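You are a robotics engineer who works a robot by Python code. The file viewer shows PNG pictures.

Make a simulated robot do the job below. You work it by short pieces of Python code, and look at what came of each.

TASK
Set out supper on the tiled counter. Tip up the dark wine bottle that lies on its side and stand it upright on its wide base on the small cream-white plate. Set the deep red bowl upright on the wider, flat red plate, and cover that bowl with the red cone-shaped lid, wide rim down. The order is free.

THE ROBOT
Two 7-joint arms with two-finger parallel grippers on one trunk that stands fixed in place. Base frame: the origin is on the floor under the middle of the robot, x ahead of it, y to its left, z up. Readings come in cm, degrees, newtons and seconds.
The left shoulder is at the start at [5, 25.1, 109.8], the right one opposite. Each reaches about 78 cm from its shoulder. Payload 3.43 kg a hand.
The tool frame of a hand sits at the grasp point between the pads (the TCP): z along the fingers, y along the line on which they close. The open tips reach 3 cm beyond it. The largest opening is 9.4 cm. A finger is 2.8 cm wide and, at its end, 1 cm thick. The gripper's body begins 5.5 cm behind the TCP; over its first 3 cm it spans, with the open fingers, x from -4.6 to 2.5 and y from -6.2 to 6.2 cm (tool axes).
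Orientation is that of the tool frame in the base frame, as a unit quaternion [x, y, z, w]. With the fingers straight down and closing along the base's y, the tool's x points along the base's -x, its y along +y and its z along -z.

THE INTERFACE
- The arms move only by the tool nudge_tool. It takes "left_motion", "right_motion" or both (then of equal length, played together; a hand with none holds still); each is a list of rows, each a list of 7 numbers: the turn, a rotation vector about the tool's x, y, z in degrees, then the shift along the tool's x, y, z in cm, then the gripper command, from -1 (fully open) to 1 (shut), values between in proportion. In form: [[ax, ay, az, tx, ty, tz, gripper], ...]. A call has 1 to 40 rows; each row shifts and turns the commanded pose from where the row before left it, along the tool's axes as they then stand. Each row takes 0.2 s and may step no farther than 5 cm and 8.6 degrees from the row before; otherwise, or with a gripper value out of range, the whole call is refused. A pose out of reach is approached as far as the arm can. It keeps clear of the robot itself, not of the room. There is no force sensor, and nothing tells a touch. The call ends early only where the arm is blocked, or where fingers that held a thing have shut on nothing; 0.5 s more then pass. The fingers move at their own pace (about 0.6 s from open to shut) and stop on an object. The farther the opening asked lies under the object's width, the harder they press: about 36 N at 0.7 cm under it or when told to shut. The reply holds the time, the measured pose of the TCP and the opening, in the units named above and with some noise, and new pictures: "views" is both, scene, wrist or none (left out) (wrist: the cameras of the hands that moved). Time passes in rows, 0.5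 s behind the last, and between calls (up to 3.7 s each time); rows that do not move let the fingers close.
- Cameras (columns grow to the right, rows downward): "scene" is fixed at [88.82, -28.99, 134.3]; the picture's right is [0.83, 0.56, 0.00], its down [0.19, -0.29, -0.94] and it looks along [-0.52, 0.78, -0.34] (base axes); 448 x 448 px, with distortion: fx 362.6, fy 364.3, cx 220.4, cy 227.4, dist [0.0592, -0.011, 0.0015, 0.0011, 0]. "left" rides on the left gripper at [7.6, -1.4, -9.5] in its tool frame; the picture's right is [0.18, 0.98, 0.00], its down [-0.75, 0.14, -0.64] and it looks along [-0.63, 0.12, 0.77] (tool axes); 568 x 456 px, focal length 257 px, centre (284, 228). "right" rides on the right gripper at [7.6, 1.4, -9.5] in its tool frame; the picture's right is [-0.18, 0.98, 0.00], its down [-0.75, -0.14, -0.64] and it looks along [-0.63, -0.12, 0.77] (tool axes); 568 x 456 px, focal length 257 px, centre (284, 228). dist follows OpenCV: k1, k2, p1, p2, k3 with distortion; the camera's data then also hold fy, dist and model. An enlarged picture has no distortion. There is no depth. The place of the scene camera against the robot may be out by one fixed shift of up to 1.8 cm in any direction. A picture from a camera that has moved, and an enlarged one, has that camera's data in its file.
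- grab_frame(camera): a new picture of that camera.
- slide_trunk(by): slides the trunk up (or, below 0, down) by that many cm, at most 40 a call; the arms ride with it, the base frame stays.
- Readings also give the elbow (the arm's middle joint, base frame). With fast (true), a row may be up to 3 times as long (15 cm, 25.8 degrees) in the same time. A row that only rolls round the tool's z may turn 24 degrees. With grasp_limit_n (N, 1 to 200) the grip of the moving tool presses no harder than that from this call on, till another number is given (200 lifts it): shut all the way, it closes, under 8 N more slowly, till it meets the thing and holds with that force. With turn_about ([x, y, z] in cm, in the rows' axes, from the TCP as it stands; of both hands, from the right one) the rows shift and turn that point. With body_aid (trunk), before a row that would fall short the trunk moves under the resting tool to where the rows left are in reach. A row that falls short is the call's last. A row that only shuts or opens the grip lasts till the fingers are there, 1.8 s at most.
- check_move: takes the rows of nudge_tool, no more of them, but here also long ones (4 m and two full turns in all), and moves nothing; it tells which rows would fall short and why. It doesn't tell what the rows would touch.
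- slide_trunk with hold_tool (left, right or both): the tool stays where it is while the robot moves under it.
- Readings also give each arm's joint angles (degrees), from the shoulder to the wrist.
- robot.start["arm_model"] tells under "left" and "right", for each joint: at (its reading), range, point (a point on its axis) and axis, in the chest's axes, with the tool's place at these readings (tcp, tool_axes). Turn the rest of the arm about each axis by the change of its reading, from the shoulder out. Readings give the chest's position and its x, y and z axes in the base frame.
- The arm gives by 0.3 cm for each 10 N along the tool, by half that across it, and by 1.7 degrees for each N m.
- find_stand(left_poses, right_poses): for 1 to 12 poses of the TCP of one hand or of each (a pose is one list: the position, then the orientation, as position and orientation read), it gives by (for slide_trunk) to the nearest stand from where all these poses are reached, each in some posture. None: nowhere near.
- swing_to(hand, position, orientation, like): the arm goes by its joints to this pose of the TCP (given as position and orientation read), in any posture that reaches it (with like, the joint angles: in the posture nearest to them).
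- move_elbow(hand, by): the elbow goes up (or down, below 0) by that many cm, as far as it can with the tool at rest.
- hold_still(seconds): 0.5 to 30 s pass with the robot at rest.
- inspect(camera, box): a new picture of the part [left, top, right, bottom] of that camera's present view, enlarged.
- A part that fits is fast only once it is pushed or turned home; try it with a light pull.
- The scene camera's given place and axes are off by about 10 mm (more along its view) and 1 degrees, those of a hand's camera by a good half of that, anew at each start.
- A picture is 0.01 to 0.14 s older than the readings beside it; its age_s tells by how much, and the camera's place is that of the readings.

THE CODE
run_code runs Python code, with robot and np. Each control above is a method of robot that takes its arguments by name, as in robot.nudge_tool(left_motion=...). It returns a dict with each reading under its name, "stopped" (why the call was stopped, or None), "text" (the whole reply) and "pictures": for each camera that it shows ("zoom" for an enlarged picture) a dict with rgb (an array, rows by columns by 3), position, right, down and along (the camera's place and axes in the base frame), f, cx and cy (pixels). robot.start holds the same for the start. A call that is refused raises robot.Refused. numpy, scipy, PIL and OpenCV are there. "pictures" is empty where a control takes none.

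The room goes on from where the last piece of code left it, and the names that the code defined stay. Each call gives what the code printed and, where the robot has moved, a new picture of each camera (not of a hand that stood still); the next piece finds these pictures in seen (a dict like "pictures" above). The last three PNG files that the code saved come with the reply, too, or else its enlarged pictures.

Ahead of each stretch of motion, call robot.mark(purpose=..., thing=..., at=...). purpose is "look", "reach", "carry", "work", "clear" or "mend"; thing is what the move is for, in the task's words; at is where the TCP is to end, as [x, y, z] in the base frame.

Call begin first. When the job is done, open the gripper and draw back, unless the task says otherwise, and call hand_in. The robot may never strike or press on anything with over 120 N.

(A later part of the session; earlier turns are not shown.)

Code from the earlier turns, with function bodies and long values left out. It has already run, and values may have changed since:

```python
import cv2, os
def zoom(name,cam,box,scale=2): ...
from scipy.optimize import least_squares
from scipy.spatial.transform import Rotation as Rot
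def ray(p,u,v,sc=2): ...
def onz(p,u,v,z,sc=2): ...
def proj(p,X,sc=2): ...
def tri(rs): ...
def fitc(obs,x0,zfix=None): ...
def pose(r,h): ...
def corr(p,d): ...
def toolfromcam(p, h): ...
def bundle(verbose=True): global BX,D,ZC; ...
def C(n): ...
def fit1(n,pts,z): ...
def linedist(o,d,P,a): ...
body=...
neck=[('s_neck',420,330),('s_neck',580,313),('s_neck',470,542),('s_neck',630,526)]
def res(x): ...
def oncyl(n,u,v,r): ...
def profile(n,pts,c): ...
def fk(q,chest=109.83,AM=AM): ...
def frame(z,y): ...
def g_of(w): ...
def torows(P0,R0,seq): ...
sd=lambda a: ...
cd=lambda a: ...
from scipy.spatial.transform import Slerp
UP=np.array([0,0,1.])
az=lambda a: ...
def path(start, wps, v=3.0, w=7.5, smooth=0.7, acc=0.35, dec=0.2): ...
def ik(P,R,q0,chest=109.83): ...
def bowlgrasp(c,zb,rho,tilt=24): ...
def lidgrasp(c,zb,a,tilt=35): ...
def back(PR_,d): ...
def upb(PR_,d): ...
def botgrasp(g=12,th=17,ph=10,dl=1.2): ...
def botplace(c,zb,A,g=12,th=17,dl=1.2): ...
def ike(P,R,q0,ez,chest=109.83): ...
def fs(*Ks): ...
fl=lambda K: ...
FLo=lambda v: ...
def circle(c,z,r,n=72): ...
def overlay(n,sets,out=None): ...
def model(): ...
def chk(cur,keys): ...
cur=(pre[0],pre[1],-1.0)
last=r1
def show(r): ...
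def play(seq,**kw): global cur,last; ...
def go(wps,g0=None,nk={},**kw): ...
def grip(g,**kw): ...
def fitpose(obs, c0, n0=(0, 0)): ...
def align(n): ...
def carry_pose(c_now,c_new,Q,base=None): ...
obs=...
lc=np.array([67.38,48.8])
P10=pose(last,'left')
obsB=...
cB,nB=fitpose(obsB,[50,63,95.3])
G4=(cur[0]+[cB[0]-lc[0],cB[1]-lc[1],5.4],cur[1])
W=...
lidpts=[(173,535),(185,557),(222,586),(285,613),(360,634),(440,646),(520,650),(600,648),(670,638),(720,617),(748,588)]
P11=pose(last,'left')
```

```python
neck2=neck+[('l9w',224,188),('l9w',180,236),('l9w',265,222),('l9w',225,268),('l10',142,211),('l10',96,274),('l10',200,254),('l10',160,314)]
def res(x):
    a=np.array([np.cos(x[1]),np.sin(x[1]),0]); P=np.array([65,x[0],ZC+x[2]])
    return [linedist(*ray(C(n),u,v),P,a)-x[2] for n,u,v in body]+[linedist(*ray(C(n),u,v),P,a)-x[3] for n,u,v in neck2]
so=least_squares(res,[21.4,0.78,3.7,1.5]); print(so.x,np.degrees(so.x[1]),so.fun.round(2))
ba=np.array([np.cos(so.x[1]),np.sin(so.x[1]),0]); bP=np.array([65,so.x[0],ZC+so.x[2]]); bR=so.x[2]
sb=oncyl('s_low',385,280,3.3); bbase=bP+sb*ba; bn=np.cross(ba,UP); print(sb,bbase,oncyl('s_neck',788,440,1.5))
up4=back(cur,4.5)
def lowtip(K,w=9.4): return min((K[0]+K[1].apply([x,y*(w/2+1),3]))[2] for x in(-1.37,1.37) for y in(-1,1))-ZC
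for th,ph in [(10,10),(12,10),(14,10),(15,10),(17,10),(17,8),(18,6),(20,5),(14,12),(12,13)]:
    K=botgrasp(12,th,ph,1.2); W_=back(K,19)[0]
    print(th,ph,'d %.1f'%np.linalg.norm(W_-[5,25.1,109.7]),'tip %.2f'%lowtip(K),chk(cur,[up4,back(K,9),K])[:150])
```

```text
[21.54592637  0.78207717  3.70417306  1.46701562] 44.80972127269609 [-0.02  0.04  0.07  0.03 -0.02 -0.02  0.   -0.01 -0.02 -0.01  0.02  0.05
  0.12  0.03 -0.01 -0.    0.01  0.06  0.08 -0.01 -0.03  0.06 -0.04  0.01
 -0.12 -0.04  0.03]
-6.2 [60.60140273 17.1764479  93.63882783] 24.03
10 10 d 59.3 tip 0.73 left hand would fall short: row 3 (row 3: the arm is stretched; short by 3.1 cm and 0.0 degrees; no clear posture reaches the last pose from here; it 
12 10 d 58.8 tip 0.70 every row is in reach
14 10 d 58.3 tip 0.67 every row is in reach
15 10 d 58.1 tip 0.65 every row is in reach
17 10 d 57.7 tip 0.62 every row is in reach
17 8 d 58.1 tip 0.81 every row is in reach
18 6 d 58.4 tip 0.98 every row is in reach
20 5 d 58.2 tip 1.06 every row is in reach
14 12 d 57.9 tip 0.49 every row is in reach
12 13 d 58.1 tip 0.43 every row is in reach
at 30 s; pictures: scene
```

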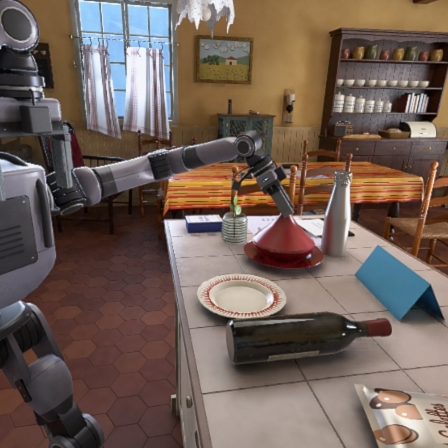

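```python
TH=16
G5=botgrasp(12,TH,10,1.15); pre5=back(G5,10)
seq=path((cur[0],cur[1],-1),[(*up4,-1,2.0),(*pre5,-1),(*G5,-1,2.0)],v=3.5,w=8.0,smooth=0.8)
q=np.array(last['left_joint angles'])
for i,(P,R,g) in enumerate(seq):
    q,e=ik(P,R,q)
    if i%3==0 or i==len(seq)-1: print(i,P.round(1),q.round(0),round(e,2),'cam',(P+R.apply([9.5,-1.4,-9])).round(0))
t=robot.check_move(left_motion=torows(cur[0],cur[1],seq))['text']; print(len(seq),t)
if t.startswith('every') and len(seq)<=40:
    robot.mark(purpose='clear',thing='red cone-shaped lid',at=FLo(up4[0]))
    grip(-1.0)
    robot.mark(purpose='reach',thing='dark wine bottle',at=FLo(G5[0]))
    play(seq)
    zoom('s13','scene',[236,190,330,284]); zoom('s13b','scene',[220,250,350,380]); zoom('l13','left',[0,0,568,456])
```

```text
0 [ 48.9  62.6 106.8] [ 126.   79. -110.   74.   82.  -73.   17.] 0.0 cam [ 37.  56. 109.]
3 [ 47.4  60.8 109.7] [ 130.   80. -108.   79.   81.  -80.   15.] 0.0 cam [ 36.  55. 112.]
6 [ 49.9  55.5 109.1] [ 128.   76. -108.   82.   84.  -78.    0.] 0.0 cam [ 37.  54. 111.]
9 [ 52.8  49.9 108.2] [ 125.   70. -109.   83.   88.  -76.  -17.] 0.0 cam [ 40.  53. 111.]
12 [ 55.6  44.3 107.3] [ 122.   61. -109.   81.   91.  -75.  -34.] 0.0 cam [ 45.  51. 112.]
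15 [ 58.5  38.7 106.4] [ 118.   51. -108.   75.   94.  -75.  -54.] 0.0 cam [ 51.  47. 113.]
18 [ 61.4  33.1 105.5] [ 114.   40. -107.   66.   96.  -77.  -75.] 0.0 cam [ 58.  42. 114.]
21 [ 64.2  27.5 104.6] [ 110.   26. -106.   52.   98.  -79.  -98.] 0.0 cam [ 65.  36. 115.]
24 [ 66.6  25.  101.3] [ 105.   17. -106.   40.   97.  -78. -112.] 0.0 cam [ 69.  32. 112.]
27 [68.2 25.4 96.5] [  99.   14. -107.   32.   97.  -74. -116.] 0.0 cam [ 71.  32. 107.]
30 [68.8 25.5 94.7] [  97.   12. -106.   27.   97.  -72. -118.] 0.0 cam [ 71.  33. 106.]
31 every row is in reach
stopped None t 30.6 P [ 49.19  62.8  106.38] dP [ 0.08  0.11 -0.06] dR [ 0.13 -0.06 -0.17] w 9.37 q [125.5, 78.5, -109.6, 73.5, 82.7, -72.7, 16.2] elb [11.54, 53.8, 113.55] chest [0.0, 0.02, 109.68]
stopped None t 37.3 P [68.68 25.52 94.66] dP [-0.07 -0.03 -0.07] dR [-0.11 -0.07  0.03] w 9.37 q [96.4, 12.2, -105.2, 27.6, 96.2, -72.6, -117.9] elb [34.34, 29.44, 112.58] chest [0.0, 0.02, 109.64]
s13 (448, 448, 3) 1740.0 -74.7 178.3
s13b (448, 448, 3) 1259.8 1.6 -75.5
l13 (456, 568, 3) 256.9 284.0 228.0
at 37 s; pictures: scene, left, s13.png, s13b.png, l13.png
```

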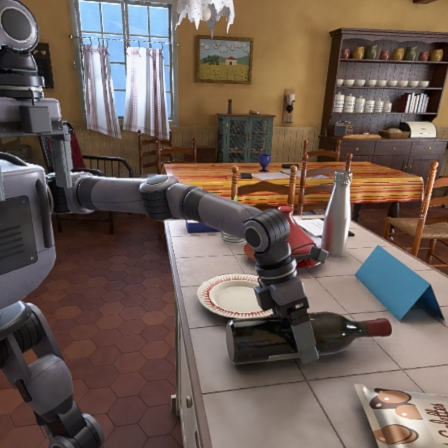

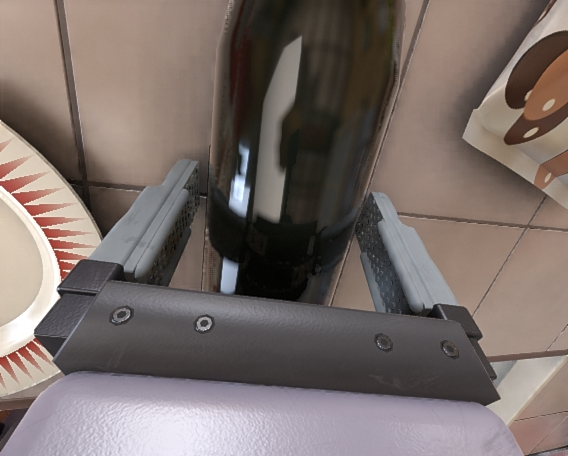

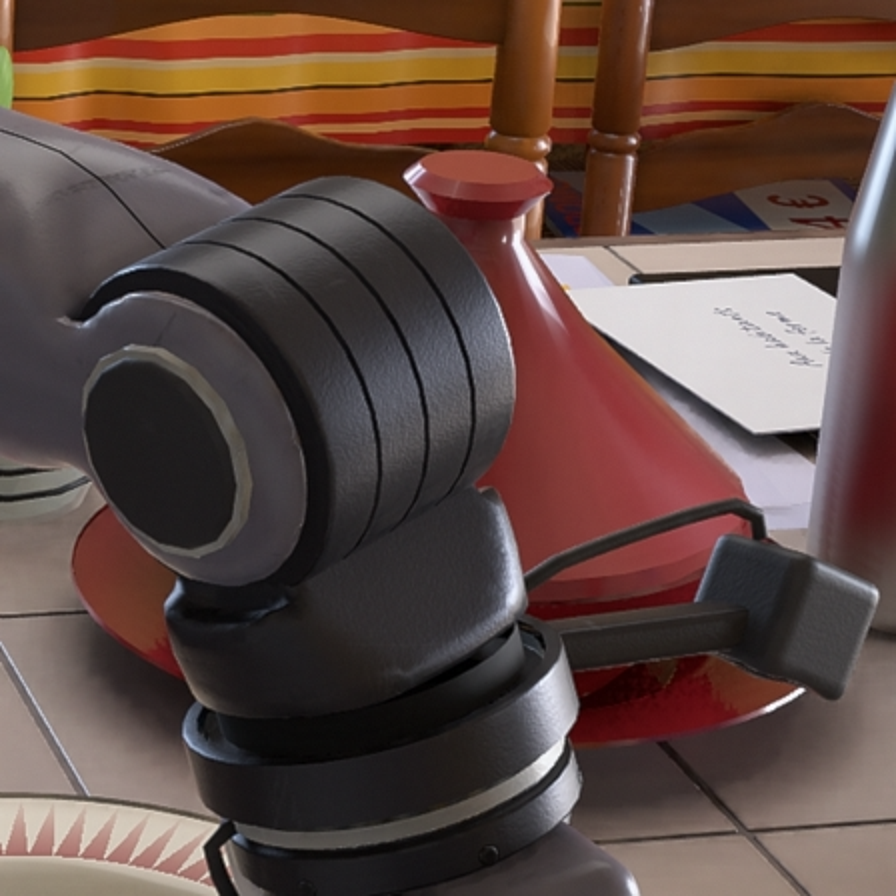

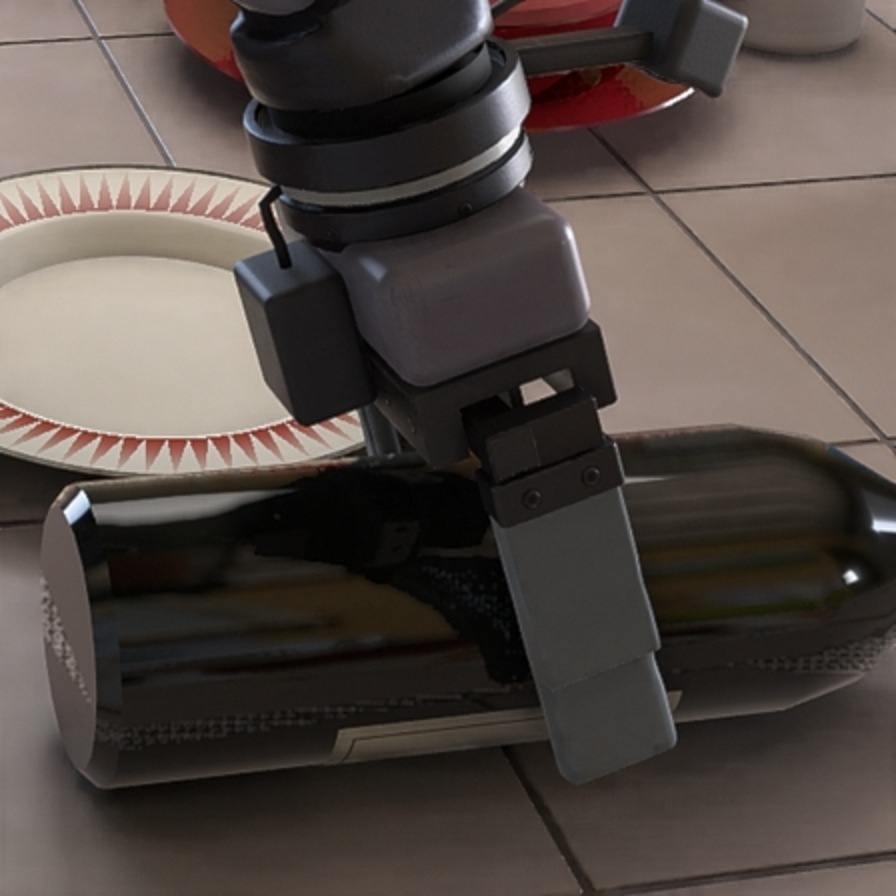

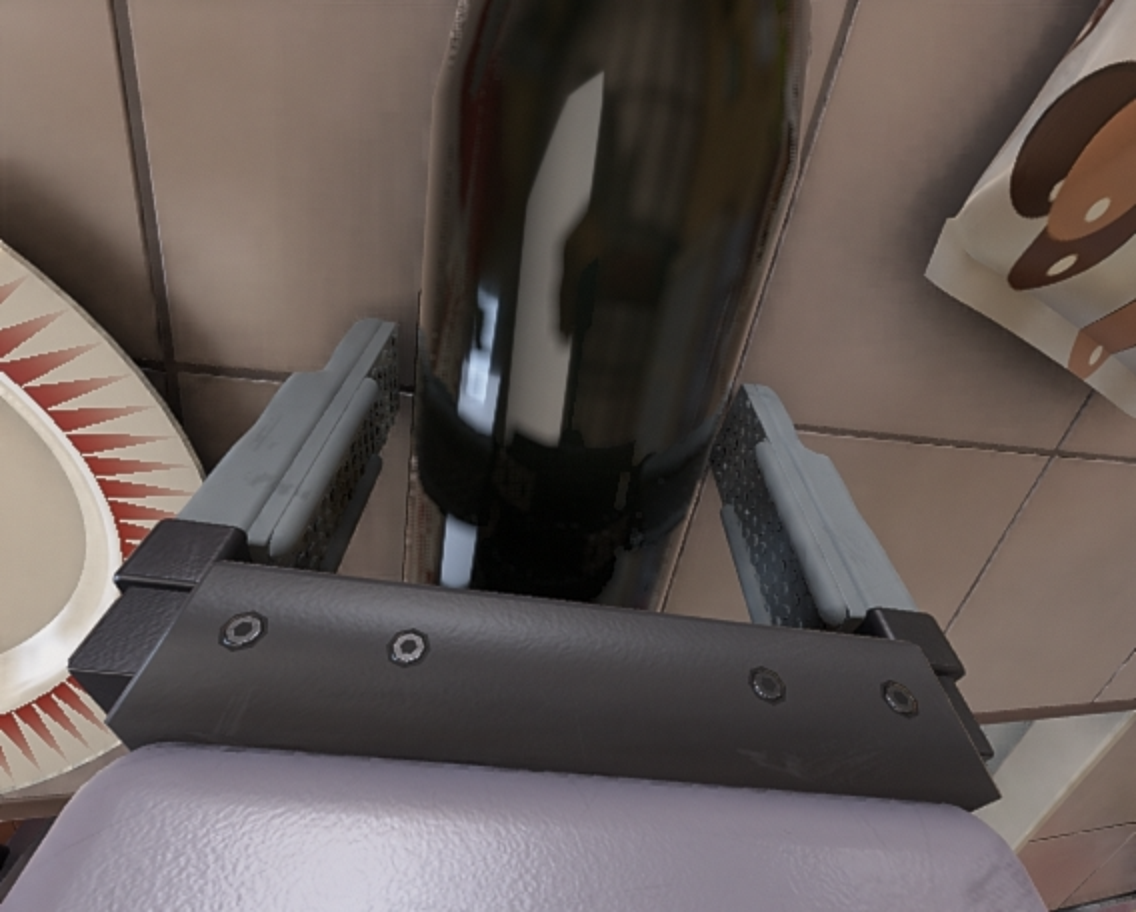

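```python
grip(1.0)
P14=pose(last,'left')
zoom('s14','scene',[220,250,350,380]); zoom('l14','left',[0,0,568,456])
cc=BX['cream_well'][:2].copy(); zf=BX['cream_well'][2]
G6=botplace(cc,zf,32,12,TH,1.15)
ut=G5[1].inv().apply(ba); bt=G5[1].inv().apply(bbase-G5[0])
sl=Slerp([0,1],Rot.concatenate([G5[1],G6[1]]))
def at_grip(p,R): return np.array(p,float)-R.apply([0,0,1.15]),R
gp=bbase+12*ba
W=[(*at_grip(gp+[-0.5,0,4],G5[1]),1,1.6),(*at_grip([61,29.5,105.5],sl(0.42)),1),(*at_grip([cc[0]+0.5,cc[1]-0.3,106.8],sl(0.97)),1),(*upb(G6,1.8),1,1.3)]
seq=path(cur,W,v=2.4,w=5.5,acc=0.25,dec=0.2,smooth=0.9)
q=np.array(last['left_joint angles'])
for i,(P,R,g) in enumerate(seq):
    q,e=ik(P,R,q); b=P+R.apply(bt); u=R.apply(ut); pts=fk(q)[2]
    if i%2==0 or i==len(seq)-1: print(i,P.round(1),q.round(0),round(e,2),'base',b.round(1),'low %.1f'%(b[2]-3.7*np.sqrt(max(0,1-u[2]**2))),'elb',pts[3].round(0),'wr',pts[5].round(0))
print(len(seq),robot.check_move(left_motion=torows(cur[0],cur[1],seq+[(*G6,1),(G6[0]-az(32)*9,G6[1],-1)]))['text'])
```

```text
stopped None t 38.3 P [68.68 25.54 94.64] dP [-0.07 -0.01 -0.09] dR [0.06 0.13 0.07] w 7.57 q [96.4, 12.0, -105.2, 27.3, 96.1, -72.7, -118.1] elb [34.23, 29.5, 112.49] chest [0.0, 0.02, 109.64]
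s14 (448, 448, 3) 1259.8 1.6 -75.5
l14 (456, 568, 3) 256.9 284.0 228.0
0 [68.7 25.5 95. ] [  97.   12. -105.   27.   96.  -73. -118.] 0.0 base [60.6 17.2 93.9] low 90.2 elb [ 34.  29. 113.] wr [ 63.  24. 113.]
2 [68.5 25.6 96.6] [  98.   13. -105.   29.   96.  -74. -117.] 0.0 base [60.3 17.2 95.5] low 91.8 elb [ 34.  30. 114.] wr [ 63.  24. 115.]
4 [67.5 25.9 99.3] [ 103.   18. -107.   42.   93.  -74. -110.] 0.0 base [59.4 17.6 97.4] low 93.7 elb [ 33.  33. 116.] wr [ 61.  24. 117.]
6 [ 65.3  26.8 101.5] [ 110.   26. -111.   63.   83.  -72.  -97.] 0.0 base [57.5 18.9 97.6] low 94.0 elb [ 31.  37. 118.] wr [ 56.  23. 118.]
8 [ 63.   27.8 103.6] [ 115.   32. -115.   79.   72.  -72.  -86.] 0.0 base [55.8 20.6 97.7] low 94.4 elb [ 29.  39. 120.] wr [ 52.  22. 118.]
10 [ 60.7  28.8 105.5] [ 120.   36. -119.   92.   60.  -75.  -77.] 0.0 base [54.5 22.5 97.8] low 94.8 elb [ 27.  41. 122.] wr [ 48.  21. 117.]
12 [ 58.7  30.  106.2] [ 122.   38. -123.  102.   47.  -79.  -69.] 0.0 base [53.7 24.8 97. ] low 94.4 elb [ 26.  42. 122.] wr [ 44.  21. 115.]
14 [ 56.9  31.1 106.3] [ 123.   40. -128.  110.   34.  -85.  -63.] 0.0 base [53.2 27.3 95.9] low 93.9 elb [ 26.  43. 122.] wr [ 42.  21. 112.]
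16 [ 55.1  32.3 106.4] [ 122.   42. -133.  116.   21.  -92.  -58.] 0.0 base [52.9 29.9 95.1] low 93.8 elb [ 25.  44. 121.] wr [ 39.  22. 108.]
18 [ 53.3  33.5 106.4] [ 122.   42. -140.  120.    8.  -99.  -54.] 0.0 base [52.6 32.5 94.8] low 94.1 elb [ 25.  44. 121.] wr [ 37.  23. 105.]
20 [ 52.   34.4 105.8] [ 120.   42. -145.  121.   -1. -105.  -51.] 0.0 base [52.5 34.5 94. ] low 93.8 elb [ 26.  44. 120.] wr [ 36.  24. 101.]
22 [ 51.6  34.6 104.4] [ 117.   41. -147.  120.   -4. -108.  -50.] 0.0 base [52.4 35.1 92.7] low 92.7 elb [ 26.  44. 119.] wr [36. 25. 99.]
24 [ 51.5  34.7 103.9] [ 116.   41. -147.  120.   -6. -109.  -49.] 0.0 base [52.4 35.3 92.2] low 92.2 elb [ 27.  44. 118.] wr [36. 25. 99.]
25 every row is in reach
at 38 s; pictures: scene, left, s14.png, l14.png
```

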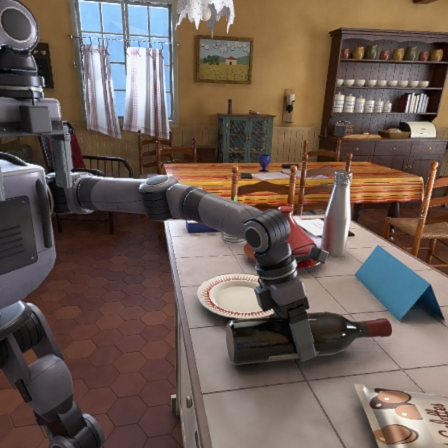

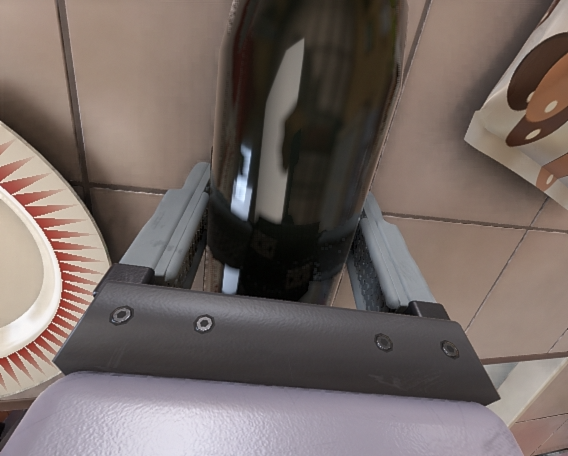

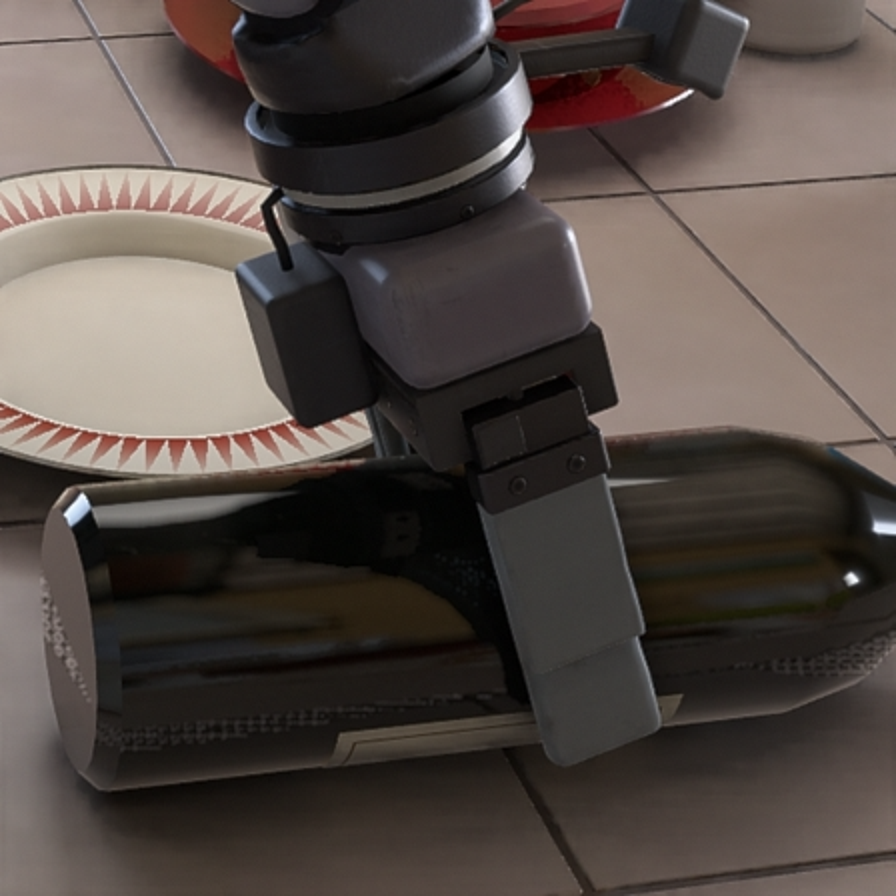

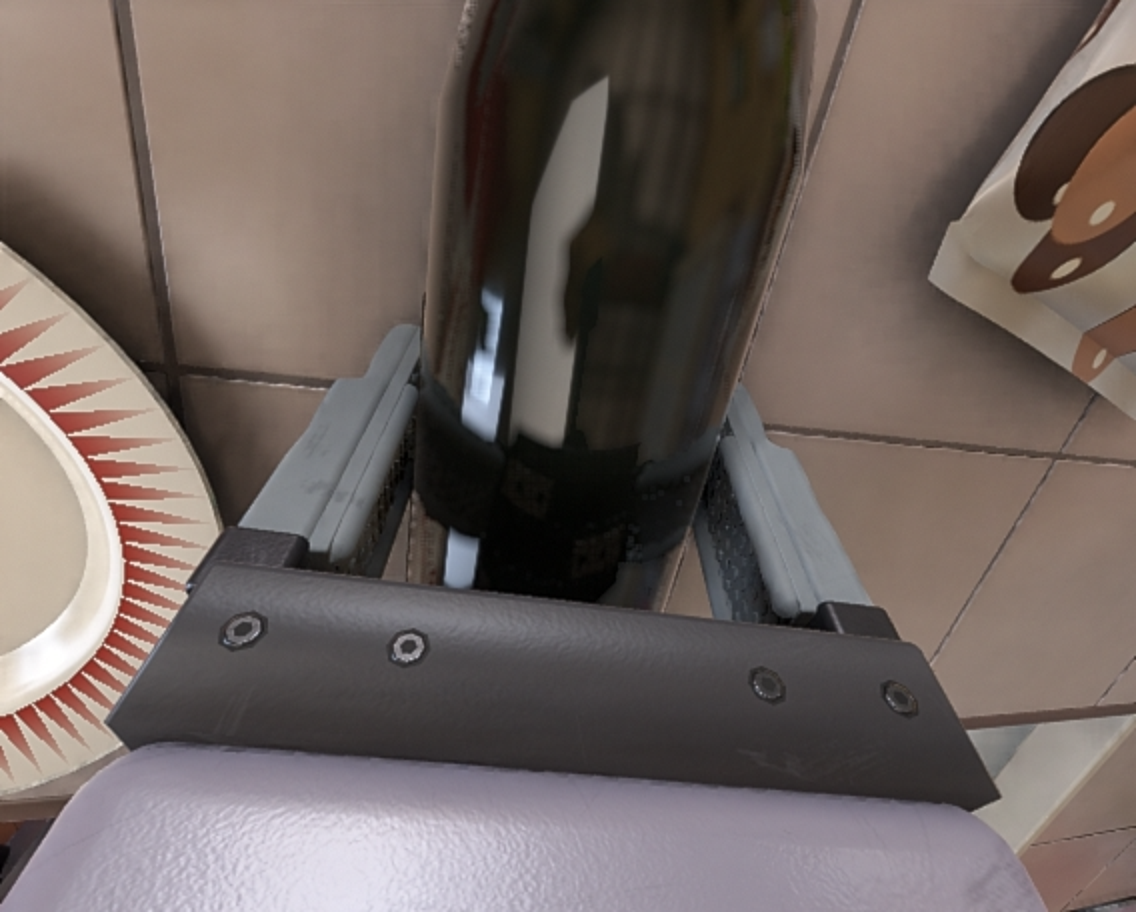

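```python
robot.mark(purpose='carry',thing='dark wine bottle',at=FLo(G6[0]))
go([W[0]],acc=0.25,dec=0.35)
zoom('s15','scene',[220,230,410,420]); zoom('l15','left',[0,0,568,456])
```

```text
stopped None t 39.8 P [68.2  25.54 98.61] dP [-0.05 -0.01 -0.12] dR [0.06 0.13 0.07] w 7.57 q [101.1, 12.6, -107.5, 28.9, 99.2, -75.9, -117.9] elb [33.78, 29.83, 114.91] chest [0.14, -0.06, 109.75]
s15 (448, 448, 3) 868.9 1.0 -4.7
l15 (456, 568, 3) 256.9 284.0 228.0
at 40 s; pictures: scene, left, s15.png, l15.png
```

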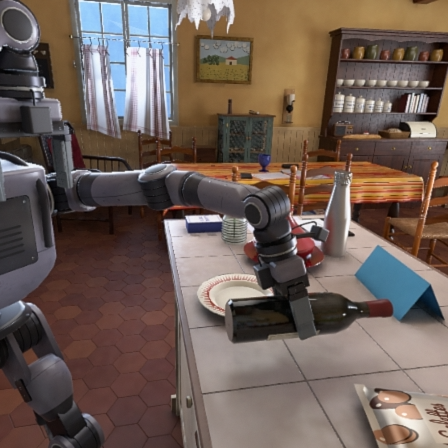

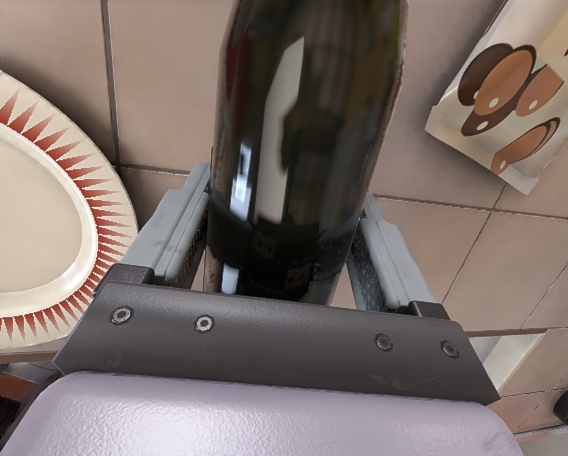

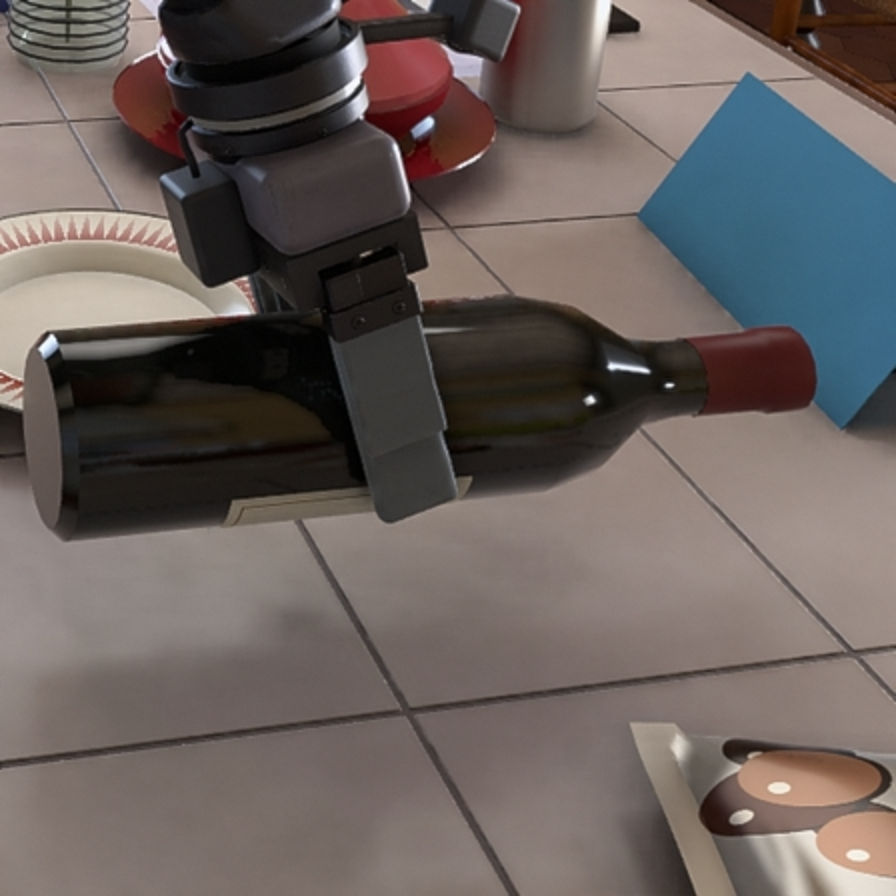

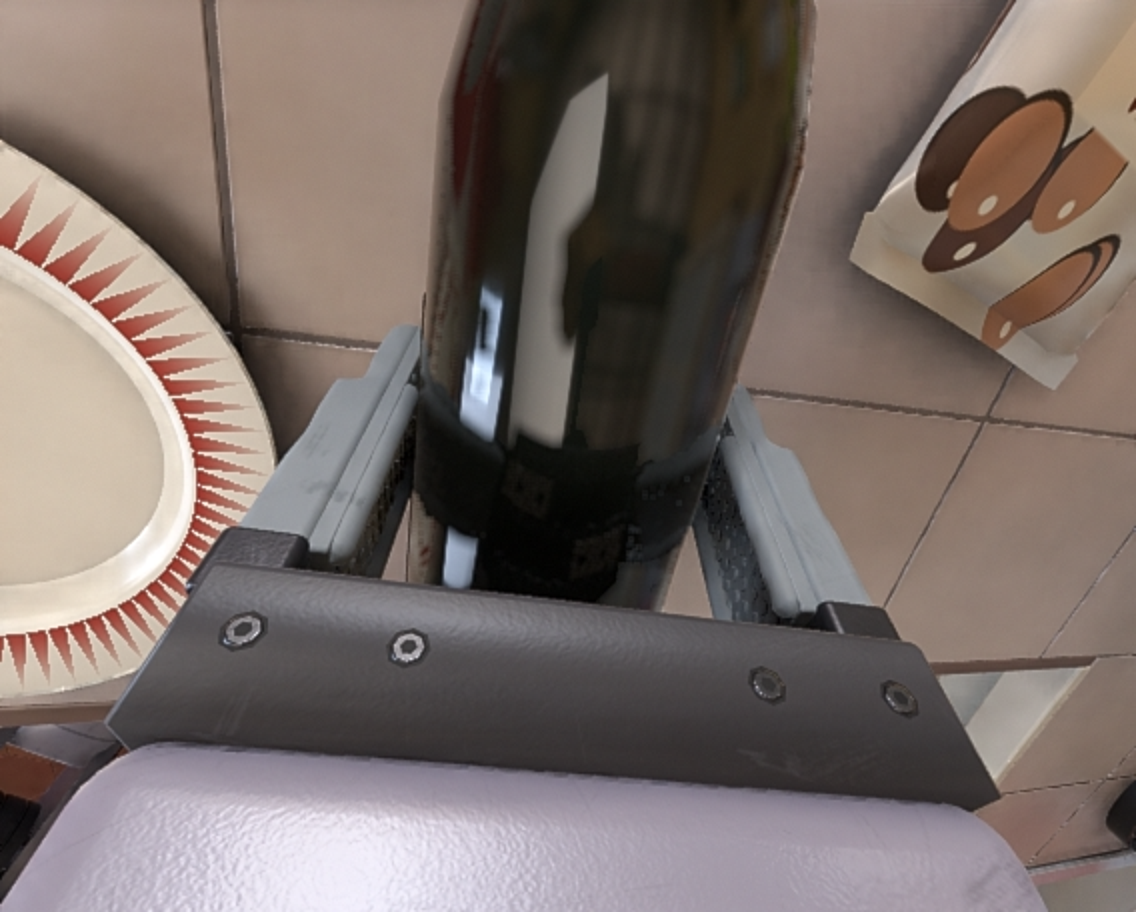

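```python
W2=[(*at_grip([61.5,29.2,106.2],sl(0.40)),1),(*at_grip([cc[0]+0.5,cc[1]-0.3,107.0],sl(0.97)),1),(*upb(G6,2.0),1,1.3)]
seq=path(cur,W2,v=2.4,w=5.5,acc=0.25,dec=0.2,smooth=0.9)
t=robot.check_move(left_motion=torows(cur[0],cur[1],seq))['text']; print(len(seq),t)
if t.startswith('every'):
    play(seq)
    zoom('s16','scene',[130,140,320,330]); zoom('s16b','scene',[190,235,290,335]); zoom('r16','right',[340,40,568,223]); zoom('l16','left',[0,0,568,456]); os.remove('l16.png')
```

```text
23 every row is in reach
stopped None t 45.6 P [ 51.54  34.71 104.09] dP [0.08 0.02 0.  ] dR [ 0.14 -0.41  0.12] w 7.57 q [97.0, 54.0, -121.3, 119.9, -20.7, -104.3, -68.5] elb [23.92, 48.42, 111.01] chest [0.13, -0.05, 109.77]
s16 (448, 448, 3) 858.6 213.3 206.5
s16b (448, 448, 3) 1628.2 136.3 -31.9
r16 (456, 568, 3) 639.9 -139.5 468.4
l16 (456, 568, 3) 256.9 284.0 228.0
at 46 s; pictures: scene, left, s16.png, s16b.png, r16.png
```

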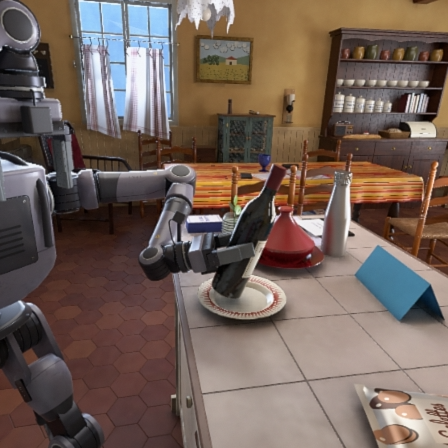

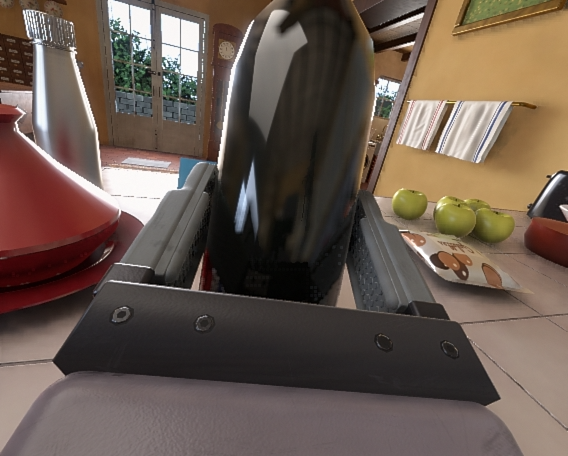

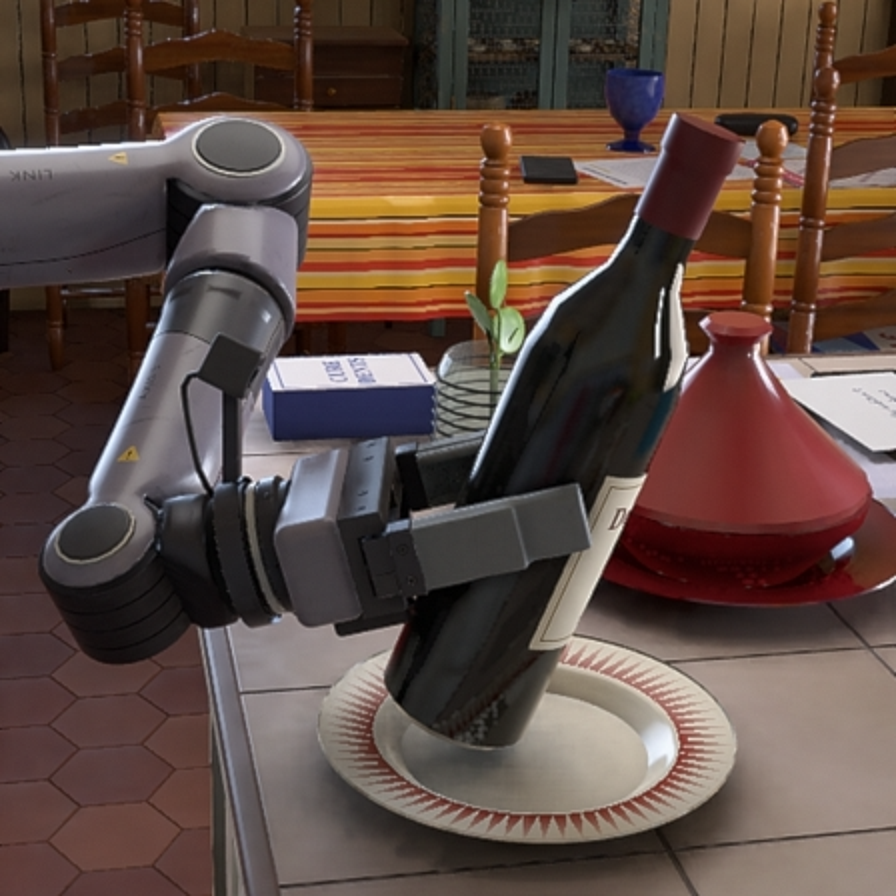

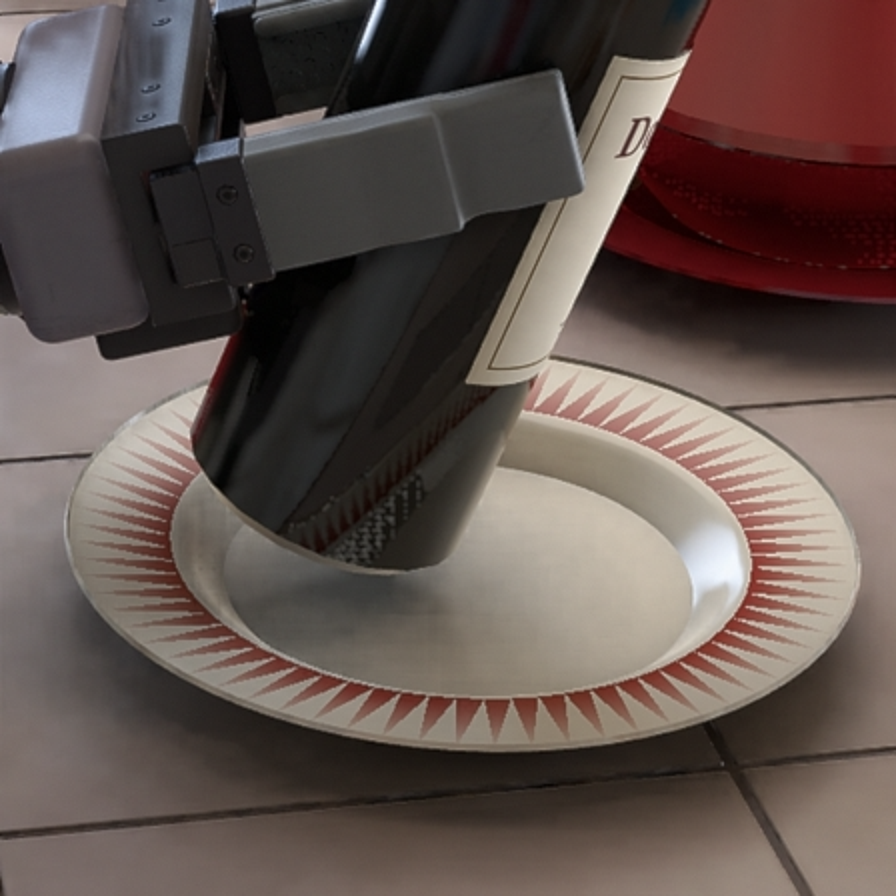

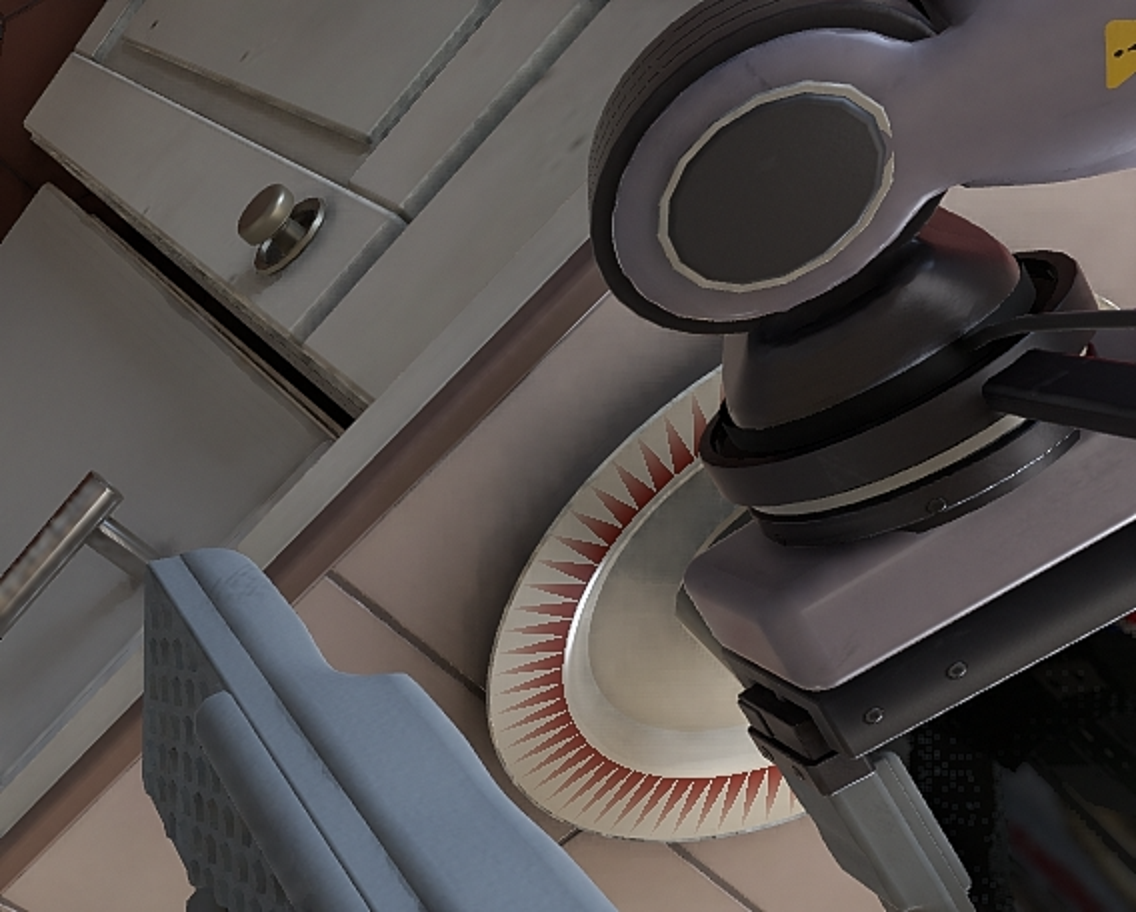

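```python
P16=pose(last,'left')
zoom('s17a','scene',[195,245,270,320]); 
zoom('s17b','scene',[235,155,310,230])
zoom('s17c','scene',[190,235,290,335]); overlay('s17c',[circle(BX[k][:2],BX[k][2],BX[k][3]) for k in ('cream','cream_well')])
```

```text
s17a (448, 448, 3) 2168.0 151.8 -102.4
s17b (448, 448, 3) 2177.3 -87.7 432.3
s17c (448, 448, 3) 1628.2 136.3 -31.9
at 46 s; pictures: s17a.png, s17b.png, s17c.png
```

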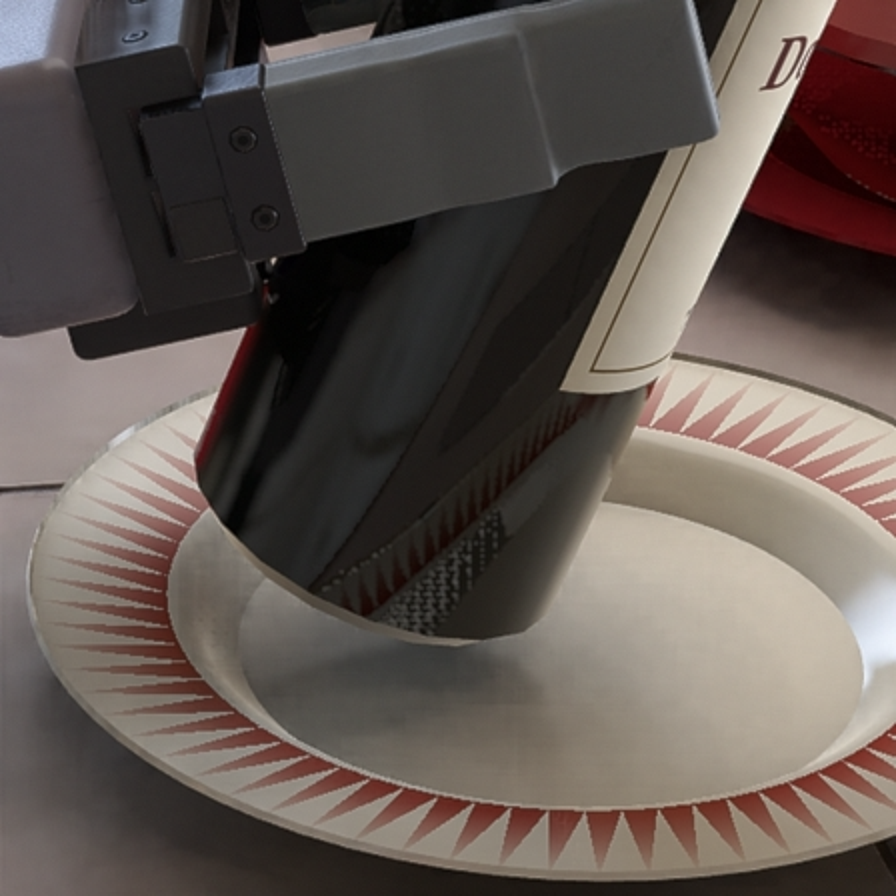

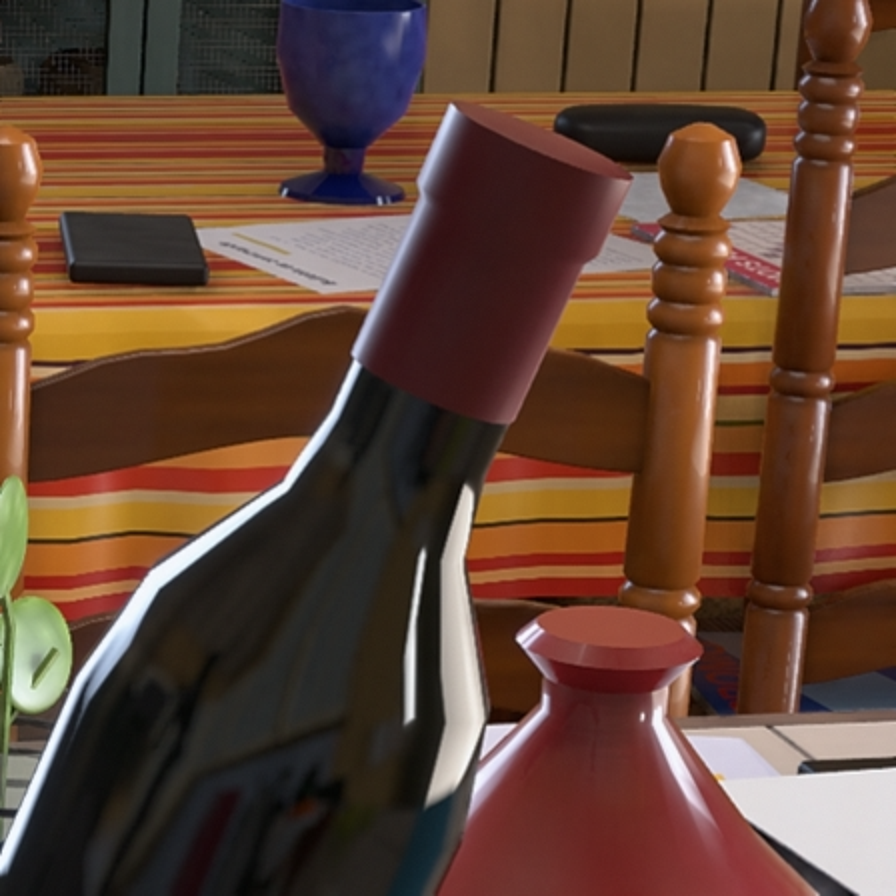

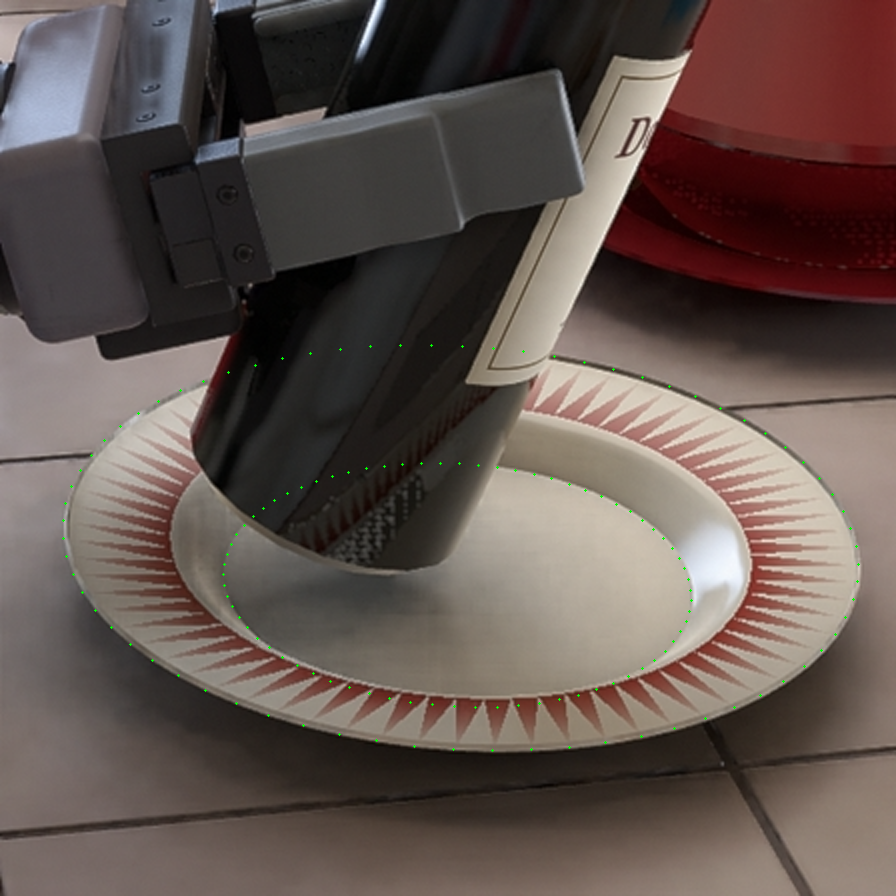

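```python
zoom('l17','left',[110,0,470,289])
zoom('r17','right',[340,40,568,223]); overlay('r17',[circle(BX[k][:2],BX[k][2],BX[k][3]) for k in ('cream','cream_well')])
```

```text
l17 (456, 568, 3) 405.3 274.5 359.7
r17 (456, 568, 3) 639.9 -139.5 468.4
at 46 s; pictures: l17.png, r17.png
```

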